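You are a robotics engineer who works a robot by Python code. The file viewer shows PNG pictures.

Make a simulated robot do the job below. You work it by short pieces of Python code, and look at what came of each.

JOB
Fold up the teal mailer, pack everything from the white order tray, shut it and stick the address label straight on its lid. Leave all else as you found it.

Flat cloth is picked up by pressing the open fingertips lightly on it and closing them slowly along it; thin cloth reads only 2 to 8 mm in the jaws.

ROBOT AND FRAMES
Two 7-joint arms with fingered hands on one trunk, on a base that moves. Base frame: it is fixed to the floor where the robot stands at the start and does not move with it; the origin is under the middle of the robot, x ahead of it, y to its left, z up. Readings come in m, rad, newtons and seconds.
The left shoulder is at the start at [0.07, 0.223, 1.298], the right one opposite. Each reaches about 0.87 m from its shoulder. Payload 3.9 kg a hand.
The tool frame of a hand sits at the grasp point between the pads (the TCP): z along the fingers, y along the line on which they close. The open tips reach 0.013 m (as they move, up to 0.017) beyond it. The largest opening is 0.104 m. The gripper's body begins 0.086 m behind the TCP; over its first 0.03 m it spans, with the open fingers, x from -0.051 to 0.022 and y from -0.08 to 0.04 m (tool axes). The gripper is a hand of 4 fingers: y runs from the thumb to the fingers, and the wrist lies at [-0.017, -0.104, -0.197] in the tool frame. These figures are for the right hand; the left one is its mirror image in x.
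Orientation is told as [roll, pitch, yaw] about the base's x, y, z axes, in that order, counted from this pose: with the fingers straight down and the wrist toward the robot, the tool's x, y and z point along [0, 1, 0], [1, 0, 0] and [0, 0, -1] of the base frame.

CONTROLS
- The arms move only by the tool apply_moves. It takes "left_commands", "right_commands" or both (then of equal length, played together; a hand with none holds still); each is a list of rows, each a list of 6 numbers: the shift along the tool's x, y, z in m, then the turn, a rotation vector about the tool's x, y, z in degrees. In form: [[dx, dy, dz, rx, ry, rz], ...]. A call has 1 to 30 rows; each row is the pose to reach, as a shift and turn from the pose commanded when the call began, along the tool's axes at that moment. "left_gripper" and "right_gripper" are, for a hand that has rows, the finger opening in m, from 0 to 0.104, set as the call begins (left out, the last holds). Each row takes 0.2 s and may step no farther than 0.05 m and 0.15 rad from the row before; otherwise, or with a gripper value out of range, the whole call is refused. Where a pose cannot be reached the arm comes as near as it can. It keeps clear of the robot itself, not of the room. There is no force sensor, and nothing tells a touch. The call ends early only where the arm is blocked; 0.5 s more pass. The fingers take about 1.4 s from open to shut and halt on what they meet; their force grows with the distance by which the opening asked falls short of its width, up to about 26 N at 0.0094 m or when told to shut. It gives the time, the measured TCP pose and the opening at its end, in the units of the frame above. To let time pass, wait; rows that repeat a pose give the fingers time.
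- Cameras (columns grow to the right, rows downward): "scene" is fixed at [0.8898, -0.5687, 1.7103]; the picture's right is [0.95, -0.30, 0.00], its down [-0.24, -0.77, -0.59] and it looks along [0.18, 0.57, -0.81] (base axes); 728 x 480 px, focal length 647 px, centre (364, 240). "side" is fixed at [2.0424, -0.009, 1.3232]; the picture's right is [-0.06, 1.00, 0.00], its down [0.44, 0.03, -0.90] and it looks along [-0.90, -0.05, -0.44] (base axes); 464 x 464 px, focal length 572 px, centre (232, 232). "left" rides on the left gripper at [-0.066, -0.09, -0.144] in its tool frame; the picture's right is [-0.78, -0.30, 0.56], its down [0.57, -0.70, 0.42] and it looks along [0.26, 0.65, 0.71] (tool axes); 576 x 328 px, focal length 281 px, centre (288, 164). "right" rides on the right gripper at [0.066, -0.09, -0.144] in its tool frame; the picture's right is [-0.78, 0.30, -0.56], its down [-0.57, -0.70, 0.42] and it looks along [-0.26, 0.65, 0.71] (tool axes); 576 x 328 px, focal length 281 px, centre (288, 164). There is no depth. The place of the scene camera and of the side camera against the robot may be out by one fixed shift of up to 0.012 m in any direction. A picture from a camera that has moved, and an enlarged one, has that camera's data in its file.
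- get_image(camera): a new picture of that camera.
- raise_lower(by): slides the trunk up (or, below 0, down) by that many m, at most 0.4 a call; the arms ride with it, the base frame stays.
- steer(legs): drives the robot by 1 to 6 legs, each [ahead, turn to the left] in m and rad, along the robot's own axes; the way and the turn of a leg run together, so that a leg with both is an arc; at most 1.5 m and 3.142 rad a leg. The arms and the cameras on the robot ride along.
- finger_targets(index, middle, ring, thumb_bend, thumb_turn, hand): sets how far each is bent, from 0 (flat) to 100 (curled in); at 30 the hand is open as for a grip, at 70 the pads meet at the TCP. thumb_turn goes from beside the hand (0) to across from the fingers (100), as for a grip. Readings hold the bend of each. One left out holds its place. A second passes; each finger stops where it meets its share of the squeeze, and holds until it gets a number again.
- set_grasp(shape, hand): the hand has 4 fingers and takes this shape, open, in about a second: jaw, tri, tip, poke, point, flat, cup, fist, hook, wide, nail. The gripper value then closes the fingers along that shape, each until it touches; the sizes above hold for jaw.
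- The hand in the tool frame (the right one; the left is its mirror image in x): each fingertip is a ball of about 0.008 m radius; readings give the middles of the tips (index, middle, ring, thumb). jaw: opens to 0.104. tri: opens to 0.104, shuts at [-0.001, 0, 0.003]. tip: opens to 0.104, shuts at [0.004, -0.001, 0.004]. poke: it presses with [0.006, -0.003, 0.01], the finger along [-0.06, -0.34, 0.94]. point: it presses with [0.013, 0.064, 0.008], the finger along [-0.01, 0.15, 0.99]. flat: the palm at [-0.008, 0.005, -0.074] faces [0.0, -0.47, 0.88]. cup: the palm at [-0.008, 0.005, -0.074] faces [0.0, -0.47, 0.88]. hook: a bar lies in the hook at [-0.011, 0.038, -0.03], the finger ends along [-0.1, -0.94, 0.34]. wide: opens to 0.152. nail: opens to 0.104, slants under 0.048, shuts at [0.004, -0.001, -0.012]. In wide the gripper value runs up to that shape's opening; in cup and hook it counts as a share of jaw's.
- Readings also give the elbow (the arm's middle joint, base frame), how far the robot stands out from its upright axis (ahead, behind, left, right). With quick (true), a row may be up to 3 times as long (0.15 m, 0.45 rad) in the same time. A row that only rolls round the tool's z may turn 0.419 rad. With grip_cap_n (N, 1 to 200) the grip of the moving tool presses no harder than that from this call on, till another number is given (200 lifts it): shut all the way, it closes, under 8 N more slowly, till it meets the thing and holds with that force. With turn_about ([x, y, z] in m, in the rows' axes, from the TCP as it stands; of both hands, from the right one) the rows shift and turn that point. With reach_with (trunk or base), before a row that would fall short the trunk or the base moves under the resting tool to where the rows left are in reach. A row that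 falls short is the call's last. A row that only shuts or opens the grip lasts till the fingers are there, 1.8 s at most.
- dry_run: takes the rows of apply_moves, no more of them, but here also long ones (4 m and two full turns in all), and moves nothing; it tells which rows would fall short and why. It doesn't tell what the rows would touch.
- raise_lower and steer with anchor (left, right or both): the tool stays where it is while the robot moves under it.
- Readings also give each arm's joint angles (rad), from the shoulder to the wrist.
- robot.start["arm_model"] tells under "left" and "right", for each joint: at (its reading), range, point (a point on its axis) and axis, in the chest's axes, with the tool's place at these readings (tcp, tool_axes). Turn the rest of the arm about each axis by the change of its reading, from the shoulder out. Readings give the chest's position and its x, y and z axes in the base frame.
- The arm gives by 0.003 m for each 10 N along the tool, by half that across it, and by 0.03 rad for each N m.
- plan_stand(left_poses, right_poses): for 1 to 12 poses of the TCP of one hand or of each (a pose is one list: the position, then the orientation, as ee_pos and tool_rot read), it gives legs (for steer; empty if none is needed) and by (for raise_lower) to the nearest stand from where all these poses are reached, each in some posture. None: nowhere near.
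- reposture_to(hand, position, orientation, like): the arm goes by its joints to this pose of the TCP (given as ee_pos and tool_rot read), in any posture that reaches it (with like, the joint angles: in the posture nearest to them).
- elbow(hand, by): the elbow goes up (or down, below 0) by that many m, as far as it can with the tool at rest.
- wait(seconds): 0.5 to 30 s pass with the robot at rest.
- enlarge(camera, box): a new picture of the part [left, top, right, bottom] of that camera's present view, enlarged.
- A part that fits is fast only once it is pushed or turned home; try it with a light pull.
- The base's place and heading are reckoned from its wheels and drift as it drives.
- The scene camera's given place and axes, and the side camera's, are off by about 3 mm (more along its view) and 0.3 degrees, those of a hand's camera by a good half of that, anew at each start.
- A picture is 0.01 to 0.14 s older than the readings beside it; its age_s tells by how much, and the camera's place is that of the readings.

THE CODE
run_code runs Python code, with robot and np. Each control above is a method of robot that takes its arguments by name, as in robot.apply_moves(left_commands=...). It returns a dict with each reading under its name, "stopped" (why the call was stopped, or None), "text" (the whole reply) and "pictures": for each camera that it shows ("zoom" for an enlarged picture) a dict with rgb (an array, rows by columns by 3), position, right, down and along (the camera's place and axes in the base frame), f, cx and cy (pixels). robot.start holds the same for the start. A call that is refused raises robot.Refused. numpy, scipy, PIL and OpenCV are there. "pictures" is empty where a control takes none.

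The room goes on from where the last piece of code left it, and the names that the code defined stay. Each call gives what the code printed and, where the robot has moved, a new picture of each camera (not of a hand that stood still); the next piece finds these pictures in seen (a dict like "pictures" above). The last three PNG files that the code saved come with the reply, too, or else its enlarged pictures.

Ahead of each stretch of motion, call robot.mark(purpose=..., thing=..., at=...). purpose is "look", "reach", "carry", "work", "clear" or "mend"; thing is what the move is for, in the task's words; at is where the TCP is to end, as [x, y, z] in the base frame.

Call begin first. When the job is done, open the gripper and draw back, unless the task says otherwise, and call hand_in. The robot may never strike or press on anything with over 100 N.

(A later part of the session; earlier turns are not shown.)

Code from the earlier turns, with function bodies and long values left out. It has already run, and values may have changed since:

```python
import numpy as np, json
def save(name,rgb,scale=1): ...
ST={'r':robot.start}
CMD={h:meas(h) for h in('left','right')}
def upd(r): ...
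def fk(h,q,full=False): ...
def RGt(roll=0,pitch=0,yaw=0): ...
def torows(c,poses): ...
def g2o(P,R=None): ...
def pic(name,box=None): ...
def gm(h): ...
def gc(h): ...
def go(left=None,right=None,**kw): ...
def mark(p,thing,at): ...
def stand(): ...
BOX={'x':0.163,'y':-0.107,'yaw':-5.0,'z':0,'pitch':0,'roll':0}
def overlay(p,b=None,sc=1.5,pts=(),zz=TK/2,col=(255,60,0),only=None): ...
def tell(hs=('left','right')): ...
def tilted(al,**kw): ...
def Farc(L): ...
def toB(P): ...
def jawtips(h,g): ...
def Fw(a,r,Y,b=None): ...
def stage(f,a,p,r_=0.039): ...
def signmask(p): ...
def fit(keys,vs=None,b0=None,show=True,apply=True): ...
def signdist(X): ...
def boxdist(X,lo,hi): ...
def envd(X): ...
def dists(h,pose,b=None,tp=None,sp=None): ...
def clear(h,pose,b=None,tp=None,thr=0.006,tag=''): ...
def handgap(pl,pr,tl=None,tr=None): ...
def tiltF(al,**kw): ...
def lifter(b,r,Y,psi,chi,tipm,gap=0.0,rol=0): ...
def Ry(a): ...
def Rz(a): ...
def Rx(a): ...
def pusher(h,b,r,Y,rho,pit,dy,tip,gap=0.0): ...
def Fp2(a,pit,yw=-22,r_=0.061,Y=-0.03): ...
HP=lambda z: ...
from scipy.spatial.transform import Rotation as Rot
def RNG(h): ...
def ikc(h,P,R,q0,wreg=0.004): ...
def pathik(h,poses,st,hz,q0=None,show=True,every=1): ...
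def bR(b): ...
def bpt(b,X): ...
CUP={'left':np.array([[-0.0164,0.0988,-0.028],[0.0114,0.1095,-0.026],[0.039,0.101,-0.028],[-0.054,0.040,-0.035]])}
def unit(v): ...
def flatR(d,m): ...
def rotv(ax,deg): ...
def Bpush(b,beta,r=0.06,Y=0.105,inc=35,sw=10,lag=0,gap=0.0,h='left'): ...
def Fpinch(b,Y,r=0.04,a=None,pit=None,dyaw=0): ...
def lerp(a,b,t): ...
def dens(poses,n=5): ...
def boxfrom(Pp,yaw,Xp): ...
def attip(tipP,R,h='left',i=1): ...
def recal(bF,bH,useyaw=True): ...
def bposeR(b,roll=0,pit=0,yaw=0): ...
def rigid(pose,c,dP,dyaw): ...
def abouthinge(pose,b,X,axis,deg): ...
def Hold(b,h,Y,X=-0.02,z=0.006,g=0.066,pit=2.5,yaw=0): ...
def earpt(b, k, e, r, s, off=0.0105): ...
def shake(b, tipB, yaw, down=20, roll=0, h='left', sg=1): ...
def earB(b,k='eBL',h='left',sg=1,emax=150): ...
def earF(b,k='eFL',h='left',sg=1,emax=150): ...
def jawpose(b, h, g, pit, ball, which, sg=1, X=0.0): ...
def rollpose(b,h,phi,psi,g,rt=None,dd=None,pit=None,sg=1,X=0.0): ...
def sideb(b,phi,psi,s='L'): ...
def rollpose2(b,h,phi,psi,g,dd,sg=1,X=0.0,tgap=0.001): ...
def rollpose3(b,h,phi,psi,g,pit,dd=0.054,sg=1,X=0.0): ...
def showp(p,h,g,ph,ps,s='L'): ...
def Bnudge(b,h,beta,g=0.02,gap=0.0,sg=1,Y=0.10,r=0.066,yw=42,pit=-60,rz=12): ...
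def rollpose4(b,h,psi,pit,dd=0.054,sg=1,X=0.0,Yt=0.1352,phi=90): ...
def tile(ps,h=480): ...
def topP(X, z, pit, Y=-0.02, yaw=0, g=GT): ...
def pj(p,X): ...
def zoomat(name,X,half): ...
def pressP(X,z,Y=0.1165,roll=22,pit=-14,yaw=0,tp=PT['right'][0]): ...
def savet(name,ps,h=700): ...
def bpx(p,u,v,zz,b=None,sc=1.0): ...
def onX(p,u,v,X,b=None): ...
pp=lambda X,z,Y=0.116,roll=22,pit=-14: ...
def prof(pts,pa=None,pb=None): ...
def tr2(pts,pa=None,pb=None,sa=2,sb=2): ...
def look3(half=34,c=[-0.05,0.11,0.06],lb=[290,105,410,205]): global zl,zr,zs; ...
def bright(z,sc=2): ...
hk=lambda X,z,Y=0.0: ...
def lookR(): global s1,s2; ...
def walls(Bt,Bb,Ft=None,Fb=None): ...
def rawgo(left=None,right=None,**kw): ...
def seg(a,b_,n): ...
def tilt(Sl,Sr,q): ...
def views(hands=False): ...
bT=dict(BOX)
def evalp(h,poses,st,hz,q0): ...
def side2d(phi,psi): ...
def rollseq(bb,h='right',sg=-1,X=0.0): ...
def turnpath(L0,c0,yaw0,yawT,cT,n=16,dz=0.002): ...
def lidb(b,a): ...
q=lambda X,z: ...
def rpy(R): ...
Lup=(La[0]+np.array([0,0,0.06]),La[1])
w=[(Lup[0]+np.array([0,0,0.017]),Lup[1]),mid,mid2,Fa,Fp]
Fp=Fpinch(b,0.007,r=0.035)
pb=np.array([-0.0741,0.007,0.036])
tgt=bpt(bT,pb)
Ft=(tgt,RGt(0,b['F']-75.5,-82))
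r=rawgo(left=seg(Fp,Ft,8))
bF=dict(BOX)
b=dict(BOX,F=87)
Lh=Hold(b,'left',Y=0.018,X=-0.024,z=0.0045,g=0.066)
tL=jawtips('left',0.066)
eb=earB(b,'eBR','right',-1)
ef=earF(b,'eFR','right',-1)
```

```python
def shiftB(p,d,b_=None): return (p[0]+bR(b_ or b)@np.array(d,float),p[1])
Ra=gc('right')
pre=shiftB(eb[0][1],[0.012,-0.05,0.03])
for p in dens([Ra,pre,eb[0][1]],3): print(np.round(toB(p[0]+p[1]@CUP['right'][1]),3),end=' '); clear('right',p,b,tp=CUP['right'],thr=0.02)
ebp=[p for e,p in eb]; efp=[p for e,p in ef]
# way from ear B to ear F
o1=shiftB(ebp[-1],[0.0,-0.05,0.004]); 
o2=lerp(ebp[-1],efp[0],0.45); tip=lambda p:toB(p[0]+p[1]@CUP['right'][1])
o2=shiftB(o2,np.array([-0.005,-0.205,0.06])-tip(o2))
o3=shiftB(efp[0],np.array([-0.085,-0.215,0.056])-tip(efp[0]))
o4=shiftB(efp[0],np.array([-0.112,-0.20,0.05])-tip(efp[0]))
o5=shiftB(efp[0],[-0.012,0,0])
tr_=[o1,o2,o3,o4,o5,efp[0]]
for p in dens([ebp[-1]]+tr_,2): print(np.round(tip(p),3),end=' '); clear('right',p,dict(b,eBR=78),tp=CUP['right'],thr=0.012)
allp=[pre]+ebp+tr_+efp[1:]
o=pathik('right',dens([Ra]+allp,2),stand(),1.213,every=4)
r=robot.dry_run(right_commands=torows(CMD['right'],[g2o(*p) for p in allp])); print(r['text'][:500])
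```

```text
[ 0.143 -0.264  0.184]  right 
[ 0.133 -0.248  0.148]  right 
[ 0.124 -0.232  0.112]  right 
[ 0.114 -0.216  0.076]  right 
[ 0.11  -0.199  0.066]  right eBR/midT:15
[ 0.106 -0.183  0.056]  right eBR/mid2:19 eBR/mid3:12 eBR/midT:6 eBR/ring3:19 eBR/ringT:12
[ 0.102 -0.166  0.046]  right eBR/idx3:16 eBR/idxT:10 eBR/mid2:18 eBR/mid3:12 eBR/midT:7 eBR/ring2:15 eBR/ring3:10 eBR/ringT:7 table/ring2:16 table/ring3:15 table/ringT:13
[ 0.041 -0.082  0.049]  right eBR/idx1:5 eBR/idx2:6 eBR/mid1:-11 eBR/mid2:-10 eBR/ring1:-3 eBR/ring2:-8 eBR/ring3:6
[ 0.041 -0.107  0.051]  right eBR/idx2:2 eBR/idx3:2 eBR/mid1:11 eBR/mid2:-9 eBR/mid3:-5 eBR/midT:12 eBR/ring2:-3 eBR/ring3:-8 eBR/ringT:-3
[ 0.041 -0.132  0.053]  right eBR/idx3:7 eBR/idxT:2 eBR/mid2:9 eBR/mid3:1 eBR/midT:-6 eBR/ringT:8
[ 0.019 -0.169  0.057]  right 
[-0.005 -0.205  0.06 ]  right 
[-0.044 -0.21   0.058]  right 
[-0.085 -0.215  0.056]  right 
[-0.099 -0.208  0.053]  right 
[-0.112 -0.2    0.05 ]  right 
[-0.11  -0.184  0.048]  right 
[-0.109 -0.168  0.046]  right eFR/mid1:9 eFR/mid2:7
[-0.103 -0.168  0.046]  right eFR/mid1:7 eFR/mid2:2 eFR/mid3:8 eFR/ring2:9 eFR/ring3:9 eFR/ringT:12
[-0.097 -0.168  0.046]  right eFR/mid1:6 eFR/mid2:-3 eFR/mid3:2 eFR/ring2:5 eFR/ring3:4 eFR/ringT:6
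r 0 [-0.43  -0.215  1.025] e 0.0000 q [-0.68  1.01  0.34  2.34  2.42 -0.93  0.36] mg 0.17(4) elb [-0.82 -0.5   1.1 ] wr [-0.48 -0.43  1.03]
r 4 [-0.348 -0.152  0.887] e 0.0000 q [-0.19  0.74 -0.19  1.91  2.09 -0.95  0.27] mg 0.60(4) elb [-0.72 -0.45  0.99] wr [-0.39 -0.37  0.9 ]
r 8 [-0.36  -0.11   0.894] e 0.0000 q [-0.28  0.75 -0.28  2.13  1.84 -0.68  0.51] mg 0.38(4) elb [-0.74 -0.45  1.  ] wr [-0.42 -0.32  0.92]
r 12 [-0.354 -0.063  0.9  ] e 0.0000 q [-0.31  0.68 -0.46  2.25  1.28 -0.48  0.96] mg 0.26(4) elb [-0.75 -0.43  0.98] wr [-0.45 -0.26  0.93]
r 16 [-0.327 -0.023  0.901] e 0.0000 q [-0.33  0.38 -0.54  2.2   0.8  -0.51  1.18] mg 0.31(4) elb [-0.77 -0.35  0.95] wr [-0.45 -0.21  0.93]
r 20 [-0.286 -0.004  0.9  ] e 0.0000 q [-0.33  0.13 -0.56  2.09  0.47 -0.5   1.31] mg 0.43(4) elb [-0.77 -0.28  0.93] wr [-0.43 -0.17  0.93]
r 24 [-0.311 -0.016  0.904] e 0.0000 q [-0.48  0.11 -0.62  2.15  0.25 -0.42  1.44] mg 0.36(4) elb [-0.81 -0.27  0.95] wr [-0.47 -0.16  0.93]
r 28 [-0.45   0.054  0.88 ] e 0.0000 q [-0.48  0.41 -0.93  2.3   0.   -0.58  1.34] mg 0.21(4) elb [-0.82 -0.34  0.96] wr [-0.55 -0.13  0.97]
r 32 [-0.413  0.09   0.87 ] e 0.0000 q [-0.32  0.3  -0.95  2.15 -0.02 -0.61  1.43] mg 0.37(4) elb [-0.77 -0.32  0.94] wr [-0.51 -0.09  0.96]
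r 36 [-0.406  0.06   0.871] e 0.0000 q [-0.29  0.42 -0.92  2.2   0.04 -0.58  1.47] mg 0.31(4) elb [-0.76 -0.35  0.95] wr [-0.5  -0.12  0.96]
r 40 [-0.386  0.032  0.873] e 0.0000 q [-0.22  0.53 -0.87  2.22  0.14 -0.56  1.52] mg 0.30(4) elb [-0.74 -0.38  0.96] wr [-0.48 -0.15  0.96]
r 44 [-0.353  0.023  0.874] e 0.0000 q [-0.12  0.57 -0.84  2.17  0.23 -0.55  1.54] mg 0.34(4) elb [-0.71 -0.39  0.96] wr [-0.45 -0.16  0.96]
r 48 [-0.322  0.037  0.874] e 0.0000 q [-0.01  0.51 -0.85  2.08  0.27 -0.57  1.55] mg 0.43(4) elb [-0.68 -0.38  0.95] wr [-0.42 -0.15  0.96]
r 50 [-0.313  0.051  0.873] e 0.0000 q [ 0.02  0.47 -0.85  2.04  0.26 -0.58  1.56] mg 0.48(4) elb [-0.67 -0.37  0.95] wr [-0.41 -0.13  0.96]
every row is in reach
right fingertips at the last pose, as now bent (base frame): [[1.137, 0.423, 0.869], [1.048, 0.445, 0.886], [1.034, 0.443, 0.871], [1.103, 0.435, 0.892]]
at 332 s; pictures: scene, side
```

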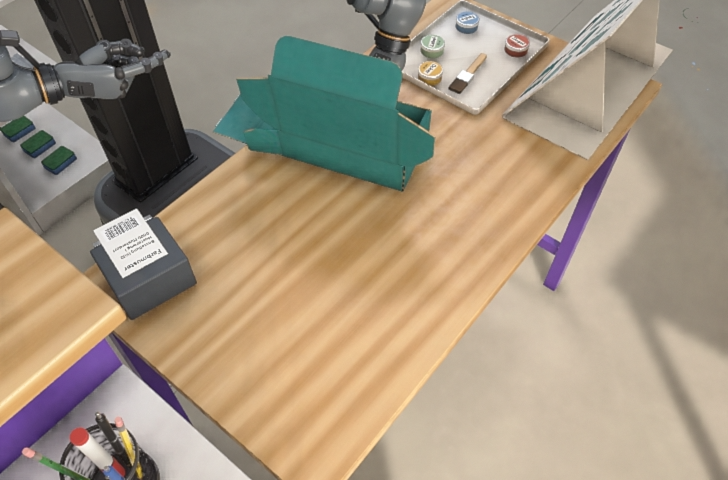

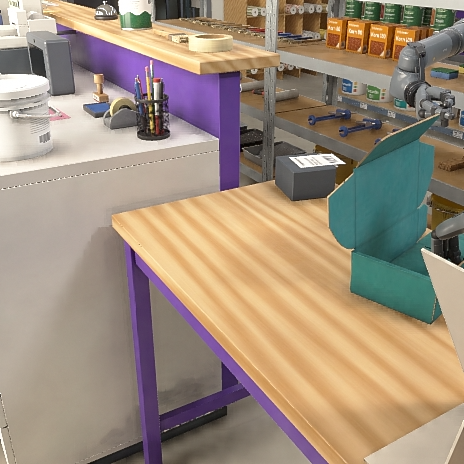

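```python
mark('reach','mailer back ear (R end)',ebp[0][0])
r=upd(robot.set_grasp(shape='cup',hand='right'))
print(np.round(ST['r']['right_fingertips'],4))
La=gc('left'); Ra=gc('right')
Lhi=(Lh[0]+np.array([0,0,0.009]),Lh[1])
rr=seg(Ra,pre,4)+seg(pre,ebp[0],3)
ll=[La,La]+seg(La,Lhi,3)+seg(Lhi,Lh,2)
r=rawgo(left=ll,right=rr,left_gripper=0.066)
tell()
b1=fit(['x','y','yaw','B','eBR'],show=False)
savet('a.png',[overlay(pic('left'),sc=1.6),overlay(pic('right'),sc=1.6)],520)
```

```text
[[ 0.0169  0.0976 -0.0276]
 [-0.0111  0.1026 -0.0157]
 [-0.0368  0.0915 -0.0182]
 [ 0.0533  0.0394 -0.033 ]]
left P [-0.1243  0.0673  0.8168] rpy [  0.1   1.7 -73.1] err mm [2.1 0.5 5.5] gap 0.0638 bend [45.0, 46.0, 45.0, 45.0, 99.0] q [ 0.73  0.47 -0.59  1.24  1.2  -1.2  -0.81] elb [-0.47  0.27  1.04]
right P [-0.3482 -0.1483  0.8865] rpy [90.5 15.4 18.6] err mm [ 0.   3.2 -0.4] gap 0.0568 bend [0.0, 0.0, 0.0, 78.0, 25.0] q [-0.12  0.88 -0.32  1.9   2.26 -0.84  0.19] elb [-0.69 -0.48  1.02]
t 335.4 chest z 1.2145
fit {'x': -0.114, 'y': 0.0028, 'yaw': -72.9027, 'B': 86.543, 'eBR': -13.2521} cost 1443 -> 1443
at 335 s; pictures: scene, right, left, side, a.png
```

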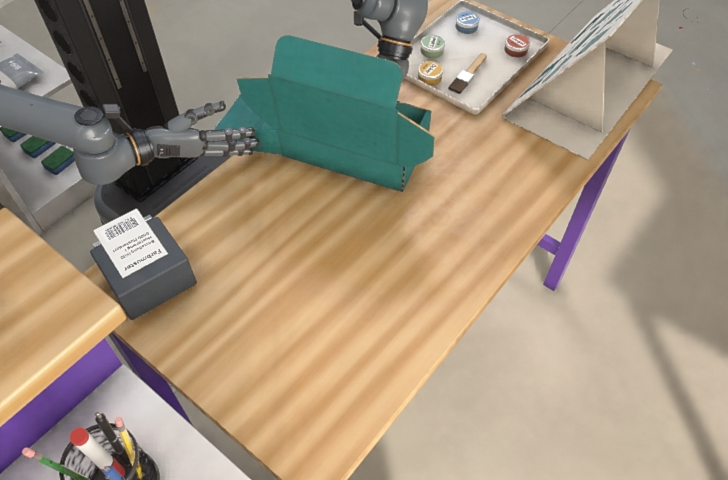

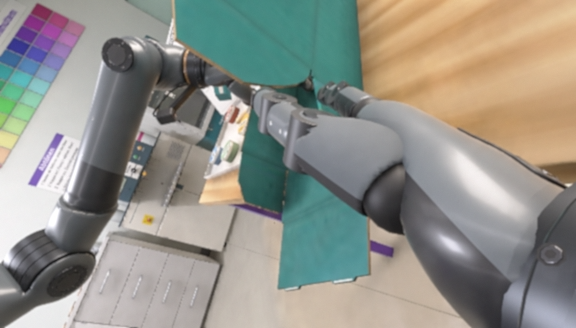

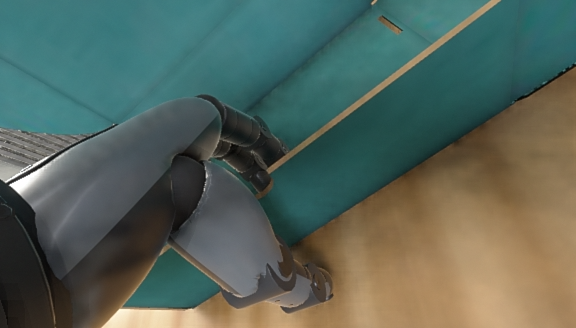

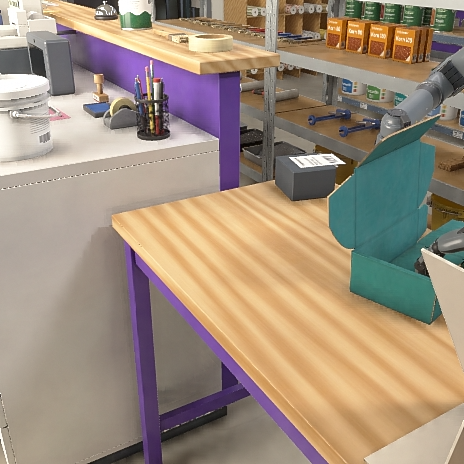

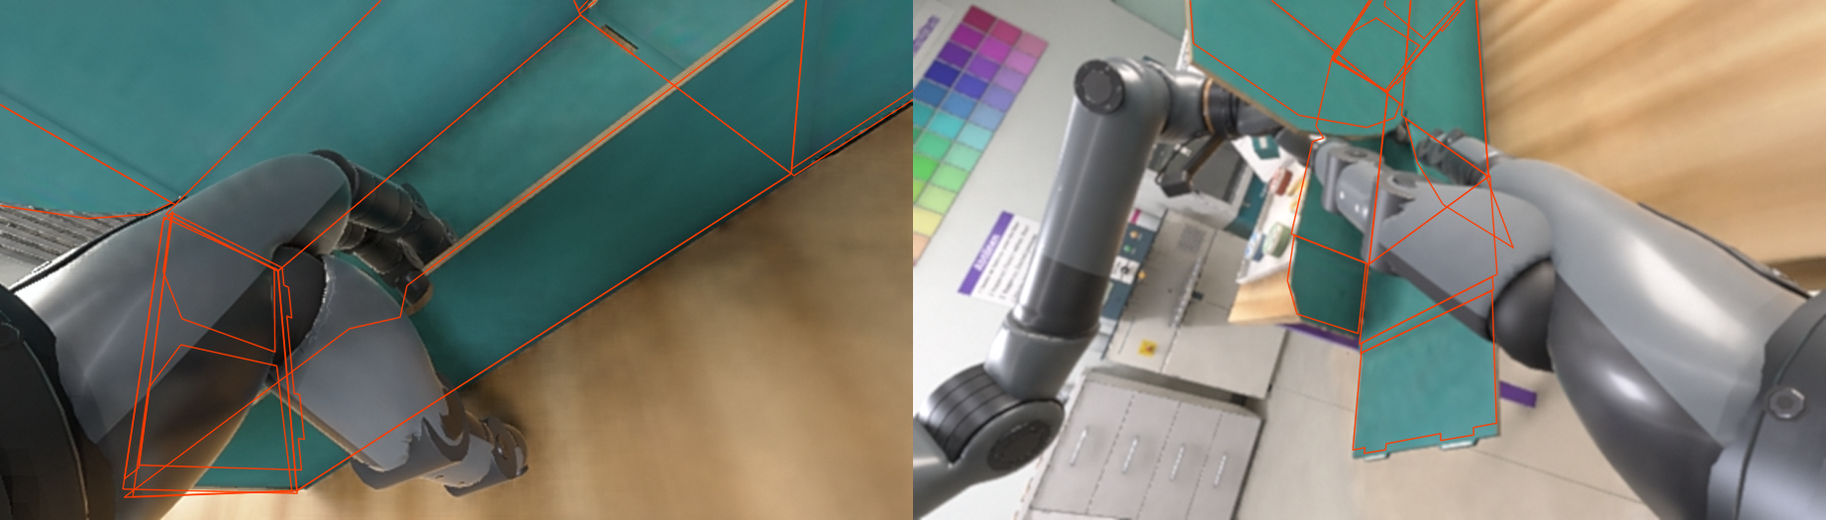

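```python
mark('work','mailer back ear (R end)',ebp[-1][0])
r=rawgo(right=ebp[1:]+[ebp[-1]])
if not r.get('stopped'):
    tell(); z0=pic('left'); z1=pic('right')
    mark('reach','mailer front ear (R end)',o5[0])
    r=go(right=tr_[:-1],step=0.04,rstep=0.13)
    tell(['right'])
    b1=fit(['x','y','yaw'],b0=dict(BOX,eBR=78),show=False)
    savet('a.png',[z0,z1],520)
    savet('b.png',[overlay(pic('left'),sc=1.6),overlay(pic('right'),sc=1.6)],520)
```

```text
left P [-0.1242  0.0677  0.817 ] rpy [  0.2   1.7 -72.9] err mm [2.2 1.  5.7] gap 0.0652 bend [45.0, 44.0, 45.0, 45.0, 99.0] q [ 0.72  0.47 -0.59  1.24  1.2  -1.19 -0.81] elb [-0.47  0.27  1.04]
right P [-0.2639  0.0028  0.898 ] rpy [ 86.9  21.4 -20.7] err mm [-0.6  3.8 -1.7] gap 0.0592 bend [0.0, 0.0, 0.0, 78.0, 25.0] q [ 0.73  0.92 -1.35  2.09  2.61  0.73  0.34] elb [-0.5  -0.45  1.09]
t 338.8 chest z 1.2139
right P [-0.4126  0.0895  0.8679] rpy [65.3 12.3 -2.4] err mm [ 0.3 -0.4 -2.2] gap 0.0592 bend [0.0, 0.0, 0.0, 78.0, 25.0] q [ 1.18  0.7  -1.8   2.21  2.86  0.9   0.01] elb [-0.42 -0.37  1.14]
t 341.6 chest z 1.214
fit {'x': -0.1129, 'y': 0.0009, 'yaw': -72.8576} cost 1795 -> 1610
at 342 s; pictures: scene, right, side, a.png, b.png
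```

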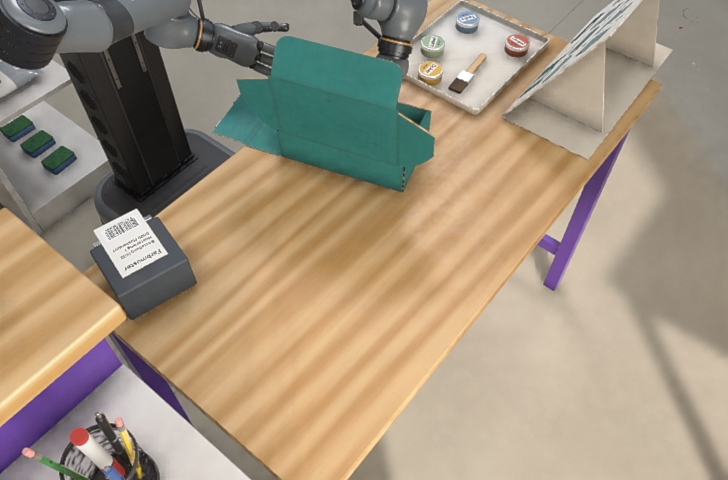

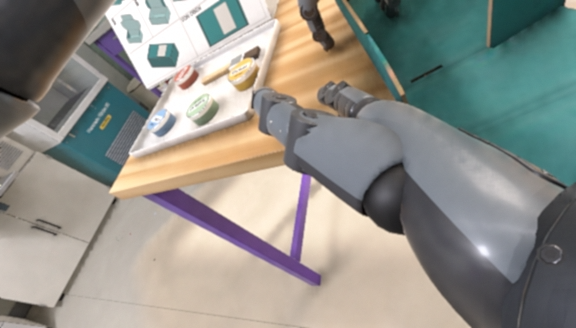

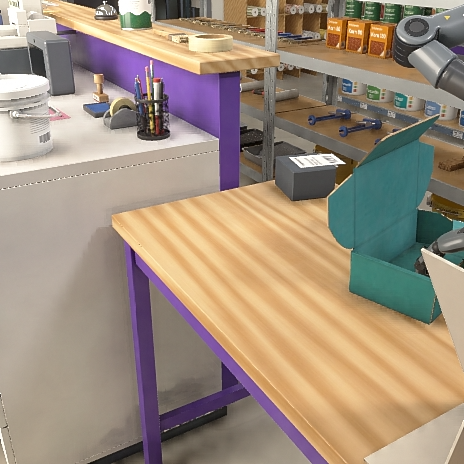

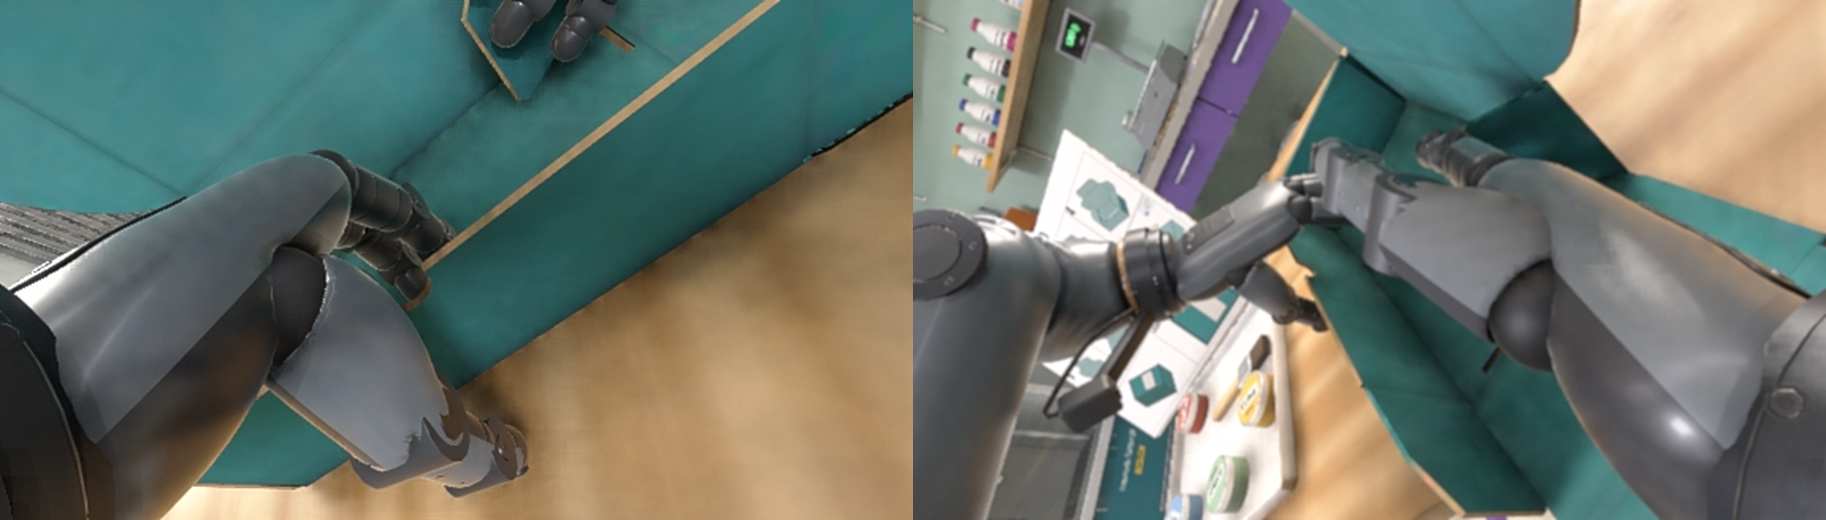

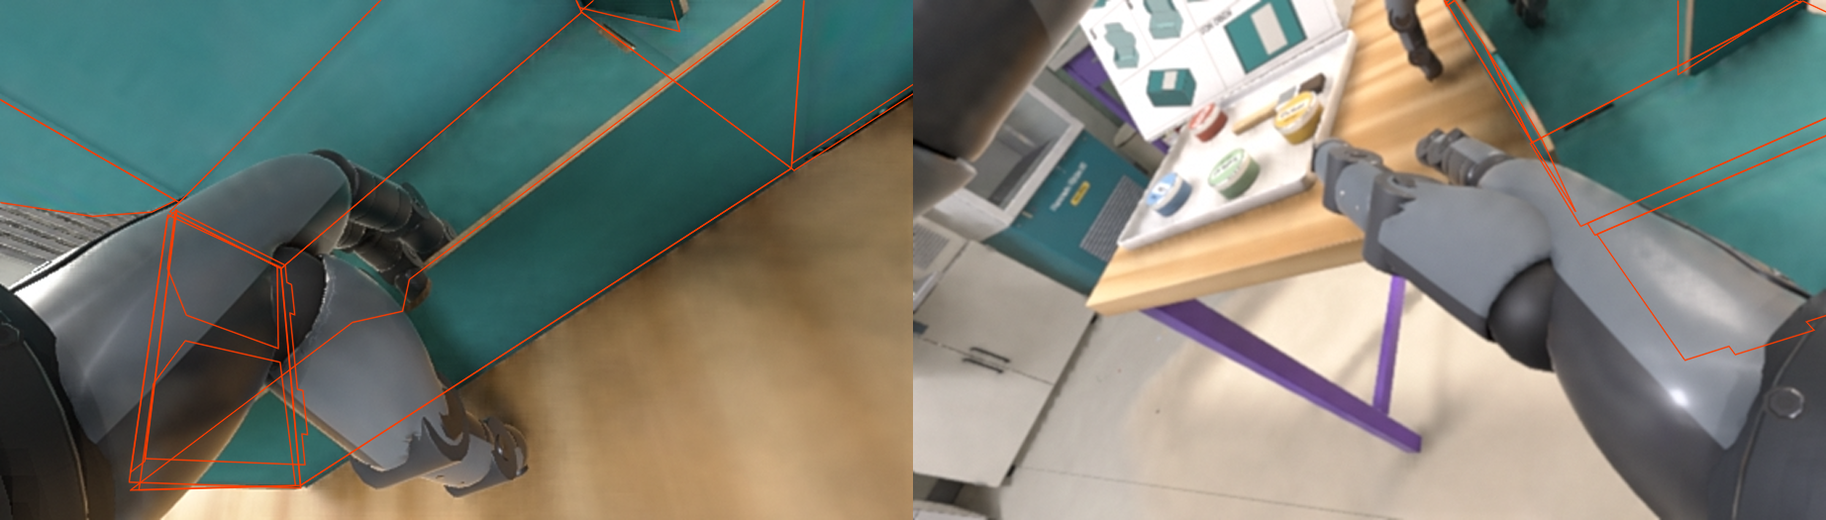

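```python
b=dict(BOX,F=87,eBR=80)
ef=earF(b,'eFR','right',-1); efp=[p for e,p in ef]
r=robot.dry_run(right_commands=torows(CMD['right'],[g2o(*p) for p in efp])); print(r['text'][:400])
rs=rollseq(dict(b,eFR=78))
U=rs[0][1]; tJ=jawtips('right',0.058)
print('rot eF->under',np.degrees(Rot.from_matrix(efp[-1][1].T@U[1]).magnitude()), np.degrees(Rot.from_matrix(efp[-1][1].T@U[1]).as_rotvec()))
e1=shiftB(efp[-1],[0.0,-0.055,0.008])
Us=shiftB(U,[0.135,-0.012,0.0]); Ua=shiftB(Us,[-0.015,0,0.13])
m1=lerp(e1,Ua,0.5); m1=(m1[0]+np.array([0,0,0.02]),m1[1])
way=[e1,m1,Ua,Us,U]
for p in way: print(np.round(p[0],3),np.round(toB(p[0]),3))
o=pathik('right',efp+dens([efp[-1]]+way,4)[1:]+[p for k,p,g in rs[1:]],stand(),1.214,every=2)
r=robot.dry_run(right_commands=torows(CMD['right'],[g2o(*p) for p in efp[::2]+dens([efp[-1]]+way,2)[1:]+[p for k,p,g in rs[1:]]])); print(r['text'][:900])
```

```text
every row is in reach
right fingertips at the last pose, as now bent (base frame): [[1.138, 0.377, 0.877], [1.135, 0.373, 0.847], [1.114, 0.37, 0.826], [1.118, 0.424, 0.925]]
rot eF->under 108.04350139897582 [-75.1005 -34.1798 -69.75  ]
[-0.364  0.032  0.881] [-0.104 -0.231  0.08 ]
[-0.349 -0.08   0.891] [ 0.008 -0.249  0.09 ]
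[-0.333 -0.193  0.86 ] [ 0.12  -0.267  0.059]
[-0.329 -0.207  0.73 ] [ 0.135 -0.267 -0.071]
[-0.357 -0.074  0.73 ] [-0.    -0.255 -0.071]
r 0 [-0.408  0.076  0.87 ] e 0.0000 q [ 1.18  0.76 -1.81  2.24  2.83  0.88  0.03] mg 0.04(5) elb [-0.42 -0.38  1.15] wr [-0.5  -0.11  0.96]
r 2 [-0.399  0.044  0.872] e 0.0000 q [ 1.19  0.88 -1.84  2.29  2.77  0.81  0.07] mg 0.09(5) elb [-0.44 -0.41  1.17] wr [-0.49 -0.14  0.96]
r 4 [-0.369  0.022  0.873] e 0.0000 q [ 1.22  0.95 -1.85  2.26  2.74  0.71  0.13] mg 0.12(5) elb [-0.44 -0.43  1.18] wr [-0.46 -0.16  0.96]
r 6 [-0.335  0.025  0.874] e 0.0000 q [ 1.28  0.92 -1.85  2.17  2.76  0.64  0.18] mg 0.11(5) elb [-0.43 -0.42  1.19] wr [-0.43 -0.16  0.96]
r 8 [-0.312  0.049  0.873] e 0.0000 q [ 1.33  0.82 -1.85  2.07  2.8   0.63  0.21] mg 0.06(5) elb [-0.42 -0.39  1.2 ] wr [-0.41 -0.13  0.96]
r 10 [-0.338  0.041  0.877] e 0.0000 q [ 1.34  0.86 -1.89  2.16  2.78  0.69  0.22] mg 0.08(5) elb [-0.42 -0.4   1.2 ] wr [-0.43 -0.14  0.96]
r 12 [-0.364  0.032  0.881] e 0.0000 q [ 1.33  0.89 -1.91  2.25  2.76  0.75  0.2 ] mg 0.10(5) elb [-0.43 -0.41  1.2 ] wr [-0.46 -0.15  0.97]
r 14 [-0.356 -0.024  0.886] e 0.0000 q [ 1.22  0.96 -1.96  2.37  2.56  1.16 -0.13] mg 0.14(4) elb [-0.45 -0.43  1.18] wr [-0.51 -0.17  0.95]
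r 16 [-0.349 -0.08   0.891] e 0.0000 q [ 1.03  1.01 -2.    2.37  2.18  1.47 -0.44] mg 0.14(4) elb [-0.48 -0.45  1.15] wr [-0.54 -0.2   0.92]
r 18 [-0.341 -0.136  0.875] e 0.0000 q [ 0.77  1.   -1.97  2.16  1.73  1.66 -0.67] mg 0.35(6) elb [-0.52 -0.47  1.1 ] wr [-0.54 -0.23  0.84]
r 20 [-0.333 -0.193  0.86 ] e 0.0000 q [ 0.53  0.94 -1.82  1.82  1.35  1.81 -0.81] mg 0.20(6) elb [-0.56 -0.46  1.05] wr [-0.52 -0.27  0.76]
r 22 [-0.331 -0.2    0.795] e 0.0000 q [ 0.36  0.77 -1.68  1.49  1.28  1.78 -0.65] mg 0.23(6) elb [-0.59 -0.43  1.  ] wr [-0.52 -0.27  0.7 ]
r 24 [-0.329 -0.207  0.73 ] e 0.0000 q [ 0.26  0.52 -1.57  1.03  1.22  1.8  -0.44] mg 0.20(6) elb [-0.61 -0.37  0.96] wr [-0.51 -0.28  0.63]
r 26 [-0.343 -0.141  0.73 ] e 0.0000 q [ 0.19  0.42 -1.49  1.04  1.11  1.73 -0.54] mg 0.27(6) elb [-0.63 -0.35  0.94] wr [-0.53 -0.22  0.63]
r 28 [-0.357 -0.074  0.73 ] e 0.0000 q [ 0.15  0.27 -1.44  0.99  1.03  1.69 -0.61] mg 0.32(6) elb [-0.64 -0.31  0.93] wr [-0.54 -0.15  0.63]
r 30 [-0.355 -0.074  0.79 ] e 0.0000 q [ 0.08  0.47 -1.35  1.4   0.95  1.52 -0.75] mg 0.49(6) elb [-0.66 -0.36  0.94] wr [-0.54 -0.15  0.69]
r 32 [-0.323 -0.064  0.851] e 0.0000 q [ 0.07  0.55 -1.25  1.65  0.98  1.34 -0.83] mg 0.67(6) elb [-0.66 -0.38  0.95] wr [-0.51 -0.14  0.75]
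r 34 [-0.255 -0.043  0.895] e 0.0000 q [ 0.18  0.48 -1.15  1.64  1.03  1.22 -0.83] mg 0.78(6) elb [-0.62 -0.37  0.95] wr [-0.44 -0.12  0.79]
r 36 [-0.211 -0.029  0.869] e 0.0017 q [ 0.5   0.73 -0.96  2.02  2.83  0.91 -1.9 ] mg 0.03(5) elb [-0.53 -0.42  1.02] wr [-0.4  -0.1   0.97]
r 38 [-0.213 -0.03   0.852] e 0.0377 q [ 0.1  -0.11 -0.36  1.86  2.83  1.21 -2.97] mg 0.03(5) elb [-0.64 -0.22  0.93] wr [-0.35 -0.04  1.03]
r 40 [-0.223 -0.033  0.836] e 0.0459 q [ 0.27 -0.17 -0.28  1.69  2.83  1.5  -2.97] mg 0.03(5) elb [-0.59 -0.2   0.95] wr [-0.31 -0.02  1.04]
right hand would fall short: row 24, 25, 26, 27 (row 24: joint 5 at its end (1 is at the shoulder); short by 0.008 m and 0.262 rad; another posture of the arm reaches the last pose; with reach_with the robot looks for a place from which the rows are in reach)
right fingertips at the last pose, as now bent (base frame): [[1.175, 0.306, 0.844], [1.164, 0.279, 0.835], [1.145, 0.259, 0.844], [1.151, 0.369, 0.86]]
at 342 s; pictures: scene, side
```

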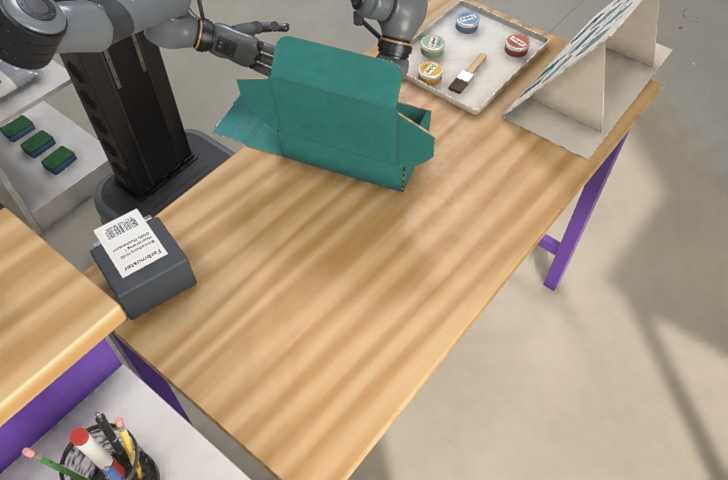

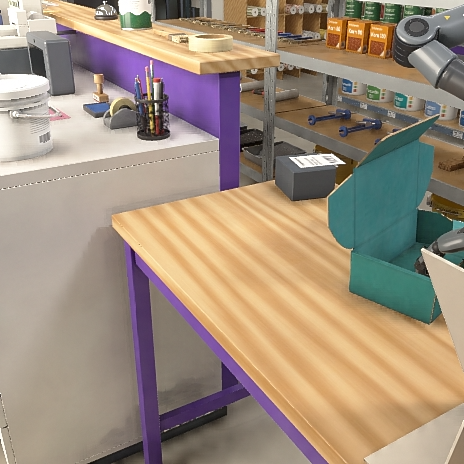

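```python
mark('work','mailer front ear (R end)',efp[-1][0])
r=rawgo(right=efp+[efp[-1]])
if not r.get('stopped'):
    tell(); z0=pic('left'); z1=pic('right')
    e1=shiftB(efp[-1],[0.0,-0.085,0.018])
    mark('clear','mailer front ear (R end)',e1[0])
    r=rawgo(right=seg(efp[-1],e1,3))
    tell(['right'])
    b1=fit(['x','y','yaw'],b0=dict(BOX,eBR=80,eFR=78),show=False)
    savet('a.png',[z0,z1],520)
    savet('b.png',[overlay(pic('left'),sc=1.6),overlay(pic('right'),sc=1.6)],520)
```

```text
left P [-0.1238  0.0666  0.8163] rpy [  0.2   1.6 -72.9] err mm [ 2.5 -0.2  5. ] gap 0.0655 bend [45.0, 44.0, 45.0, 45.0, 99.0] q [ 0.72  0.47 -0.59  1.24  1.2  -1.19 -0.81] elb [-0.47  0.27  1.04]
right P [-0.314   0.0489  0.8716] rpy [65.2 12.1 -2.5] err mm [-2.5  0.3 -1.4] gap 0.0598 bend [0.0, 0.0, 0.0, 78.0, 25.0] q [ 1.28  0.83 -1.8   2.06  2.84  0.61  0.14] elb [-0.42 -0.4   1.19]
t 344.1 chest z 1.2151
right P [-0.3953  0.026   0.8896] rpy [65.2 12.1 -2.5] err mm [-2.6  2.4 -1.4] gap 0.0588 bend [0.0, 0.0, 0.0, 78.0, 25.0] q [ 1.26  0.95 -1.86  2.35  2.8   0.8   0.09] elb [-0.44 -0.43  1.19]
t 345.2 chest z 1.2135
fit {'x': -0.1121, 'y': -0.0001, 'yaw': -72.0985} cost 2099 -> 1539
at 345 s; pictures: scene, right, side, a.png, b.png
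```

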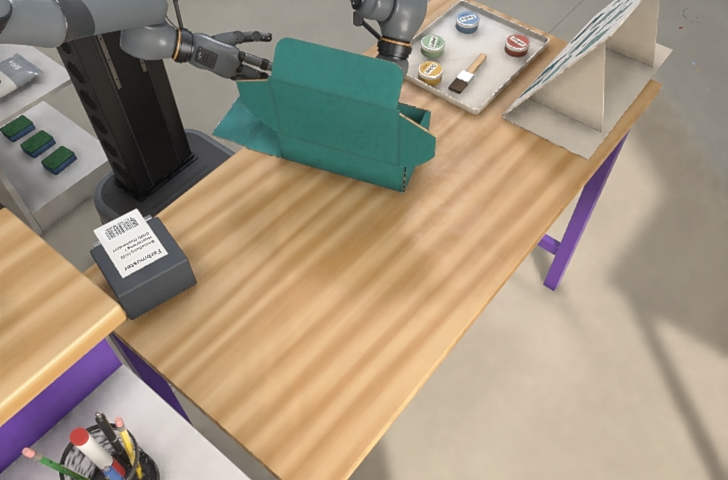

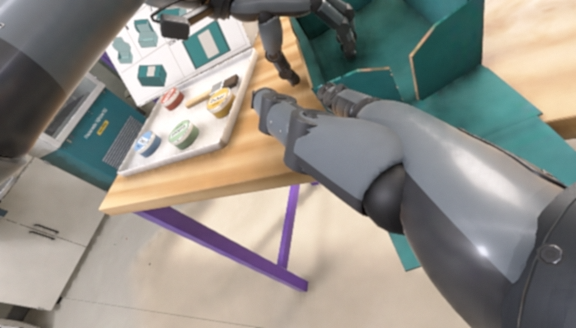

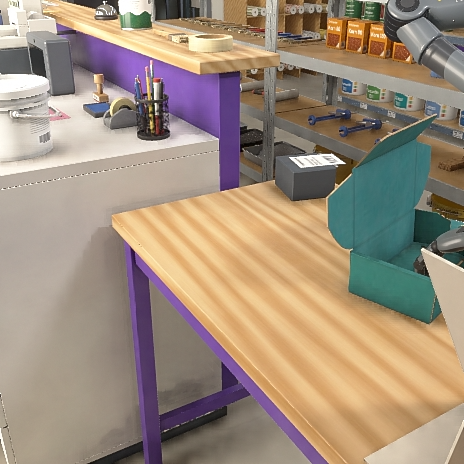

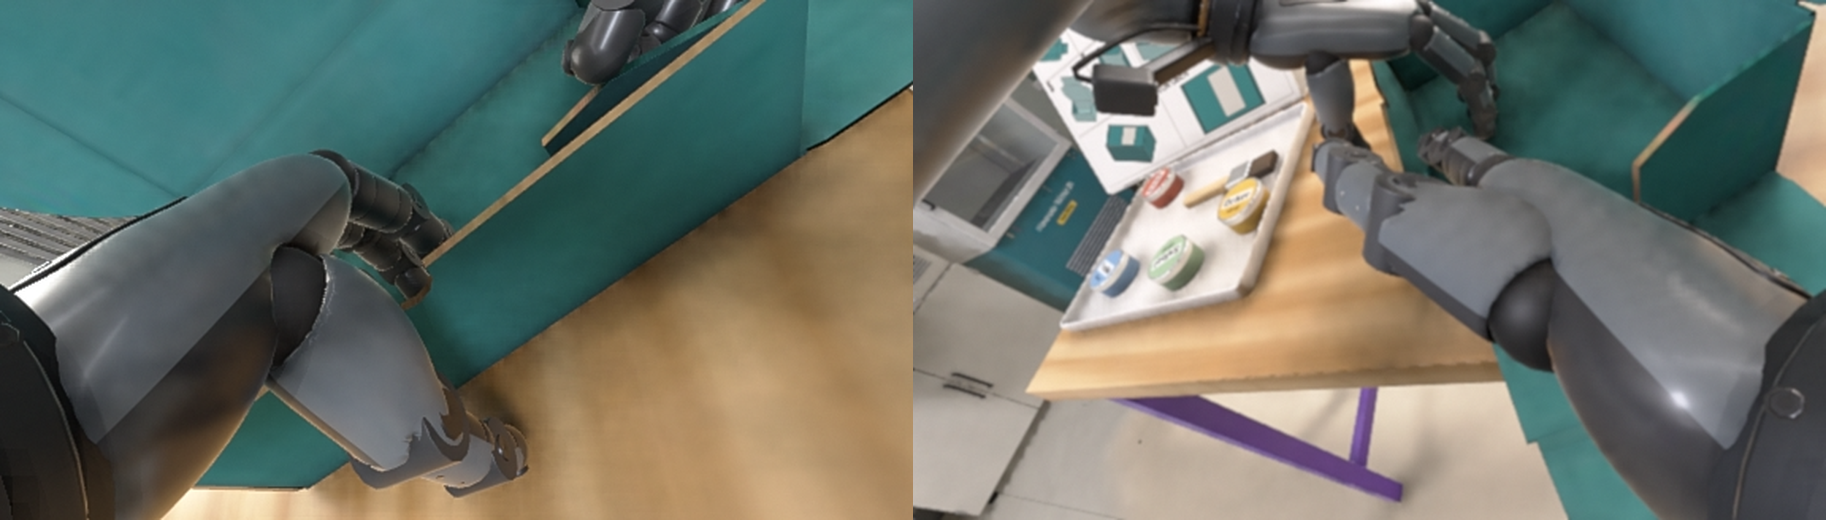

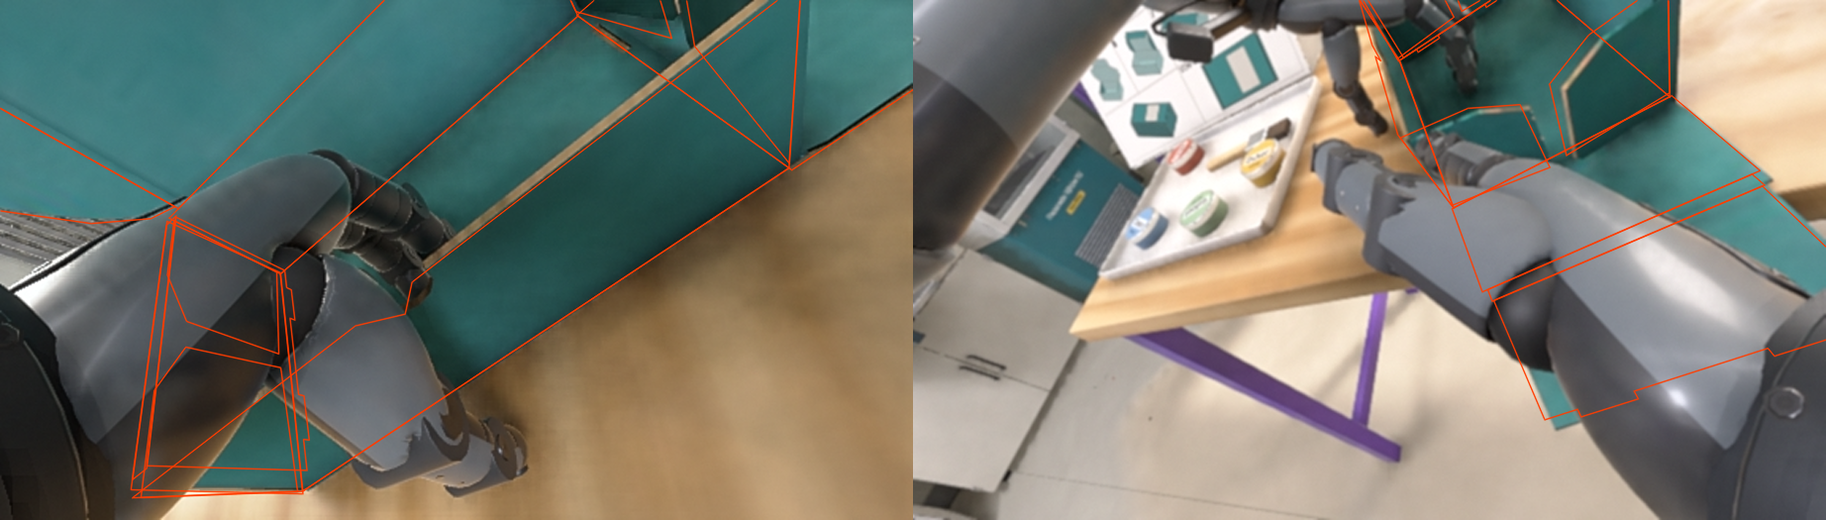

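```python
b=dict(BOX,F=87,eBR=80,eFR=78)
rs=rollseq(b); U=rs[0][1]
def yawed(p,g,dy,about=1):
    tp=jawtips('right',g); off=tp[about].copy(); c=p[0]+p[1]@off
    Rd=Rot.from_euler('z',dy,degrees=True).as_matrix(); return (Rd@(p[0]-c)+c,Rd@p[1])
def pitof(p): 
    z=bR(b).T@p[1][:,2]; return np.degrees(np.arctan2(-z[1],-z[2]))
print([(k,round(pitof(p))) for k,p,g in rs])
Ra=gc('right')
Us=shiftB(U,[0.135,-0.012,0.0]); Ua=shiftB(Us,[-0.015,0,0.13])
m1=lerp(Ra,Ua,0.5); m1=(m1[0]+np.array([0,0,0.02]),m1[1])
way=[m1,Ua,Us,U]
for dy in (10,20,30,40):
    prof_=[0,0,0.3,0.6,1,1,1,0.6,0.25,0,0,0]
    ps=[yawed(p,g,dy*f) for (k,p,g),f in zip(rs[1:],prof_)]
    rows=way+ps
    r=robot.dry_run(right_commands=torows(CMD['right'],[g2o(*p) for p in rows])); print(dy,r['text'][:300].split('\n')[0])
```

```text
[('under', -88), ((0, 0), -88), ((12, 10), -88), ((24, 21), -88), ((36, 32), -88), ((48, 44), -88), ((80, 13), -90), ((90, 55), -52), ((90, 92), -35), ((90, 112), -20), ((90, 132), -7), ((90, 150), 3), ((90, 166), 10)]
10 right hand would fall short: row 13, 14, 15, 16 (row 13: joint 5 at its end (1 is at the shoulder); short by 0.009 m and 0.279 rad; another posture of the arm reaches the last pose; with reach_with the robot looks for a place from which the rows are in reach)
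20 right hand would fall short: row 13, 14, 15, 16 (row 13: joint 5 at its end (1 is at the shoulder); short by 0.009 m and 0.279 rad; another posture of the arm reaches the last pose; with reach_with the robot looks for a place from which the rows are in reach)
30 right hand would fall short: row 13, 14, 15, 16 (row 13: joint 5 at its end (1 is at the shoulder); short by 0.008 m and 0.244 rad; another posture of the arm reaches the last pose; with reach_with the robot looks for a place from which the rows are in reach)
40 right hand would fall short: row 13, 14, 15, 16 (row 13: joint 5 at its end (1 is at the shoulder); short by 0.007 m and 0.209 rad; another posture of the arm reaches the last pose; with reach_with the robot looks for a place from which the rows are in reach)
at 345 s; pictures: scene, side
```

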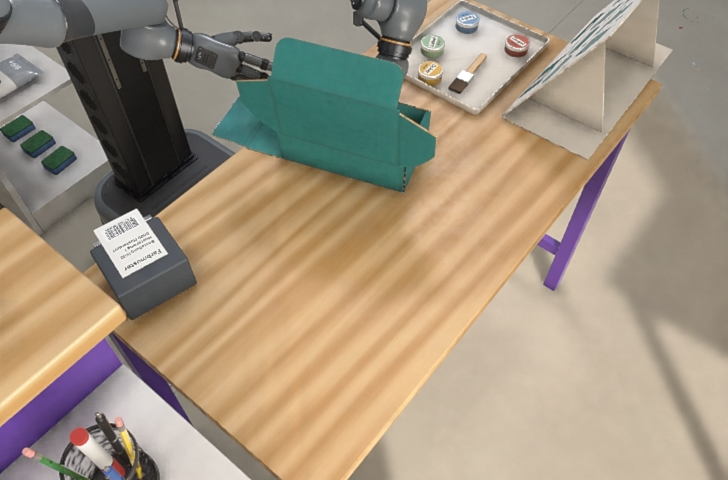

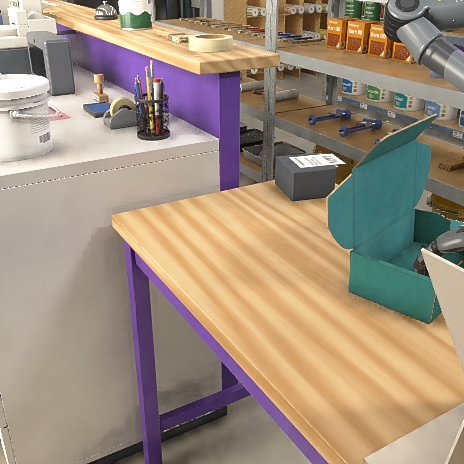

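```python
st=stand(); hz=ST['r']['chest position'][2]; o_=np.array([st[0],st[1],hz])
qn=np.array(ST['r']['right_joint angles'])
def solve(p,q0,h='right'):
    q=np.array(q0,float)
    for _ in range(4): q,e=ikc(h,p[0]-o_,p[1],q)
    return q,e
def jpath(qa,qb,h='right',n=12,tp=None,bb=None,show=True):
    worst={}
    for t in np.linspace(0,1,n+1):
        q=qa*(1-t)+qb*t; P,R,pts=fk(h,q,True)[:3]; pose=(P+o_,R)
        nn,ds=dists(h,pose,bb or b,tp); k=min(ds,key=lambda k:ds[k].min())
        hg=handgap(gm('left'),pose,None,tp)[0]
        if show: print('%.2f'%t,np.round(pose[0],3),'wr',np.round(pts[5]+o_,2),'el',np.round(pts[3]+o_,2),k,nn[ds[k].argmin()],round(float(ds[k].min()),3),'hand',hg)
tJ=jawtips('right',0.058)
for name,p in (('Ua',Ua),('Us',Us)):
    q,e=solve(p,[0.0,0.4,-0.6,1.5,-2.2,-1.6,2.4]); print(name,np.round(q,2),round(e,4))
    jpath(qn,q,tp=tJ)
```

```text
Ua [ 0.03  0.86 -1.03  1.45 -2.17 -1.45  2.86] 0.0
0.00 [-0.393  0.028  0.889] wr [-0.49 -0.15  0.98] el [-0.44 -0.42  1.19] iR ring2 0.042 hand 0.162
0.08 [-0.386  0.061  0.916] wr [-0.45 -0.15  0.96] el [-0.45 -0.43  1.17] F mid1 0.068 hand 0.124
0.17 [-0.39   0.074  0.922] wr [-0.42 -0.15  0.95] el [-0.46 -0.43  1.15] F ring1 0.067 hand 0.113
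0.25 [-0.393  0.073  0.905] wr [-0.39 -0.15  0.94] el [-0.47 -0.44  1.12] eFR ring1 0.063 hand 0.114
0.33 [-0.384  0.058  0.867] wr [-0.37 -0.15  0.94] el [-0.49 -0.44  1.1 ] oR ring1 0.048 hand 0.125
0.42 [-0.359  0.029  0.821] wr [-0.36 -0.16  0.94] el [-0.5  -0.45  1.08] oR ring2 -0.002 hand 0.147
0.50 [-0.319 -0.013  0.78 ] wr [-0.36 -0.17  0.93] el [-0.52 -0.45  1.07] oR ring1 -0.011 hand 0.121
0.58 [-0.273 -0.067  0.757] wr [-0.37 -0.18  0.92] el [-0.54 -0.45  1.05] iR th1 -0.013 hand 0.117
0.67 [-0.234 -0.124  0.757] wr [-0.39 -0.19  0.9 ] el [-0.57 -0.46  1.04] table ring2 -0.009 hand 0.139
0.75 [-0.213 -0.173  0.78 ] wr [-0.41 -0.21  0.88] el [-0.59 -0.46  1.03] table th2 -0.011 hand 0.176
0.83 [-0.22  -0.204  0.815] wr [-0.44 -0.22  0.84] el [-0.61 -0.46  1.02] table th2 -0.011 hand 0.206
0.92 [-0.259 -0.209  0.847] wr [-0.48 -0.24  0.8 ] el [-0.64 -0.46  1.01] table th3 0.001 hand 0.232
1.00 [-0.33  -0.196  0.86 ] wr [-0.51 -0.27  0.76] el [-0.67 -0.46  1.01] iR th2 0.045 hand 0.273
Us [ 0.41  0.54 -1.82  0.74 -1.57 -1.89  2.97] 0.0154
0.00 [-0.393  0.028  0.889] wr [-0.49 -0.15  0.98] el [-0.44 -0.42  1.19] iR ring2 0.042 hand 0.162
0.08 [-0.385  0.049  0.879] wr [-0.45 -0.16  0.94] el [-0.44 -0.42  1.17] sR ring1 0.035 hand 0.144
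0.17 [-0.39   0.051  0.846] wr [-0.41 -0.16  0.91] el [-0.45 -0.42  1.15] oR ring1 0.007 hand 0.157
0.25 [-0.396  0.032  0.791] wr [-0.38 -0.17  0.88] el [-0.45 -0.42  1.13] iR palm -0.017 hand 0.188
0.33 [-0.393 -0.008  0.723] wr [-0.36 -0.18  0.86] el [-0.46 -0.41  1.11] iR wrist -0.023 hand 0.193
0.42 [-0.375 -0.066  0.656] wr [-0.35 -0.19  0.84] el [-0.47 -0.41  1.09] iR wrist -0.021 hand 0.211
0.50 [-0.341 -0.136  0.606] wr [-0.35 -0.19  0.82] el [-0.48 -0.41  1.07] iR cam -0.006 hand 0.24
0.58 [-0.298 -0.206  0.583] wr [-0.36 -0.2   0.8 ] el [-0.49 -0.4   1.05] iR wrist 0.005 hand 0.259
0.67 [-0.254 -0.26   0.591] wr [-0.37 -0.21  0.77] el [-0.51 -0.4   1.03] iR wrist 0.022 hand 0.276
0.75 [-0.224 -0.287  0.625] wr [-0.4  -0.22  0.74] el [-0.52 -0.39  1.01] table palm 0.024 hand 0.289
0.83 [-0.221 -0.28   0.67 ] wr [-0.44 -0.23  0.71] el [-0.54 -0.39  1.  ] table palm -0.002 hand 0.286
0.92 [-0.254 -0.248  0.711] wr [-0.48 -0.25  0.68] el [-0.56 -0.38  0.99] table idx1 -0.011 hand 0.272
1.00 [-0.328 -0.207  0.737] wr [-0.52 -0.28  0.65] el [-0.57 -0.38  0.97] table ringT 0.031 hand 0.283
at 345 s; pictures: none, as the robot has not moved
```

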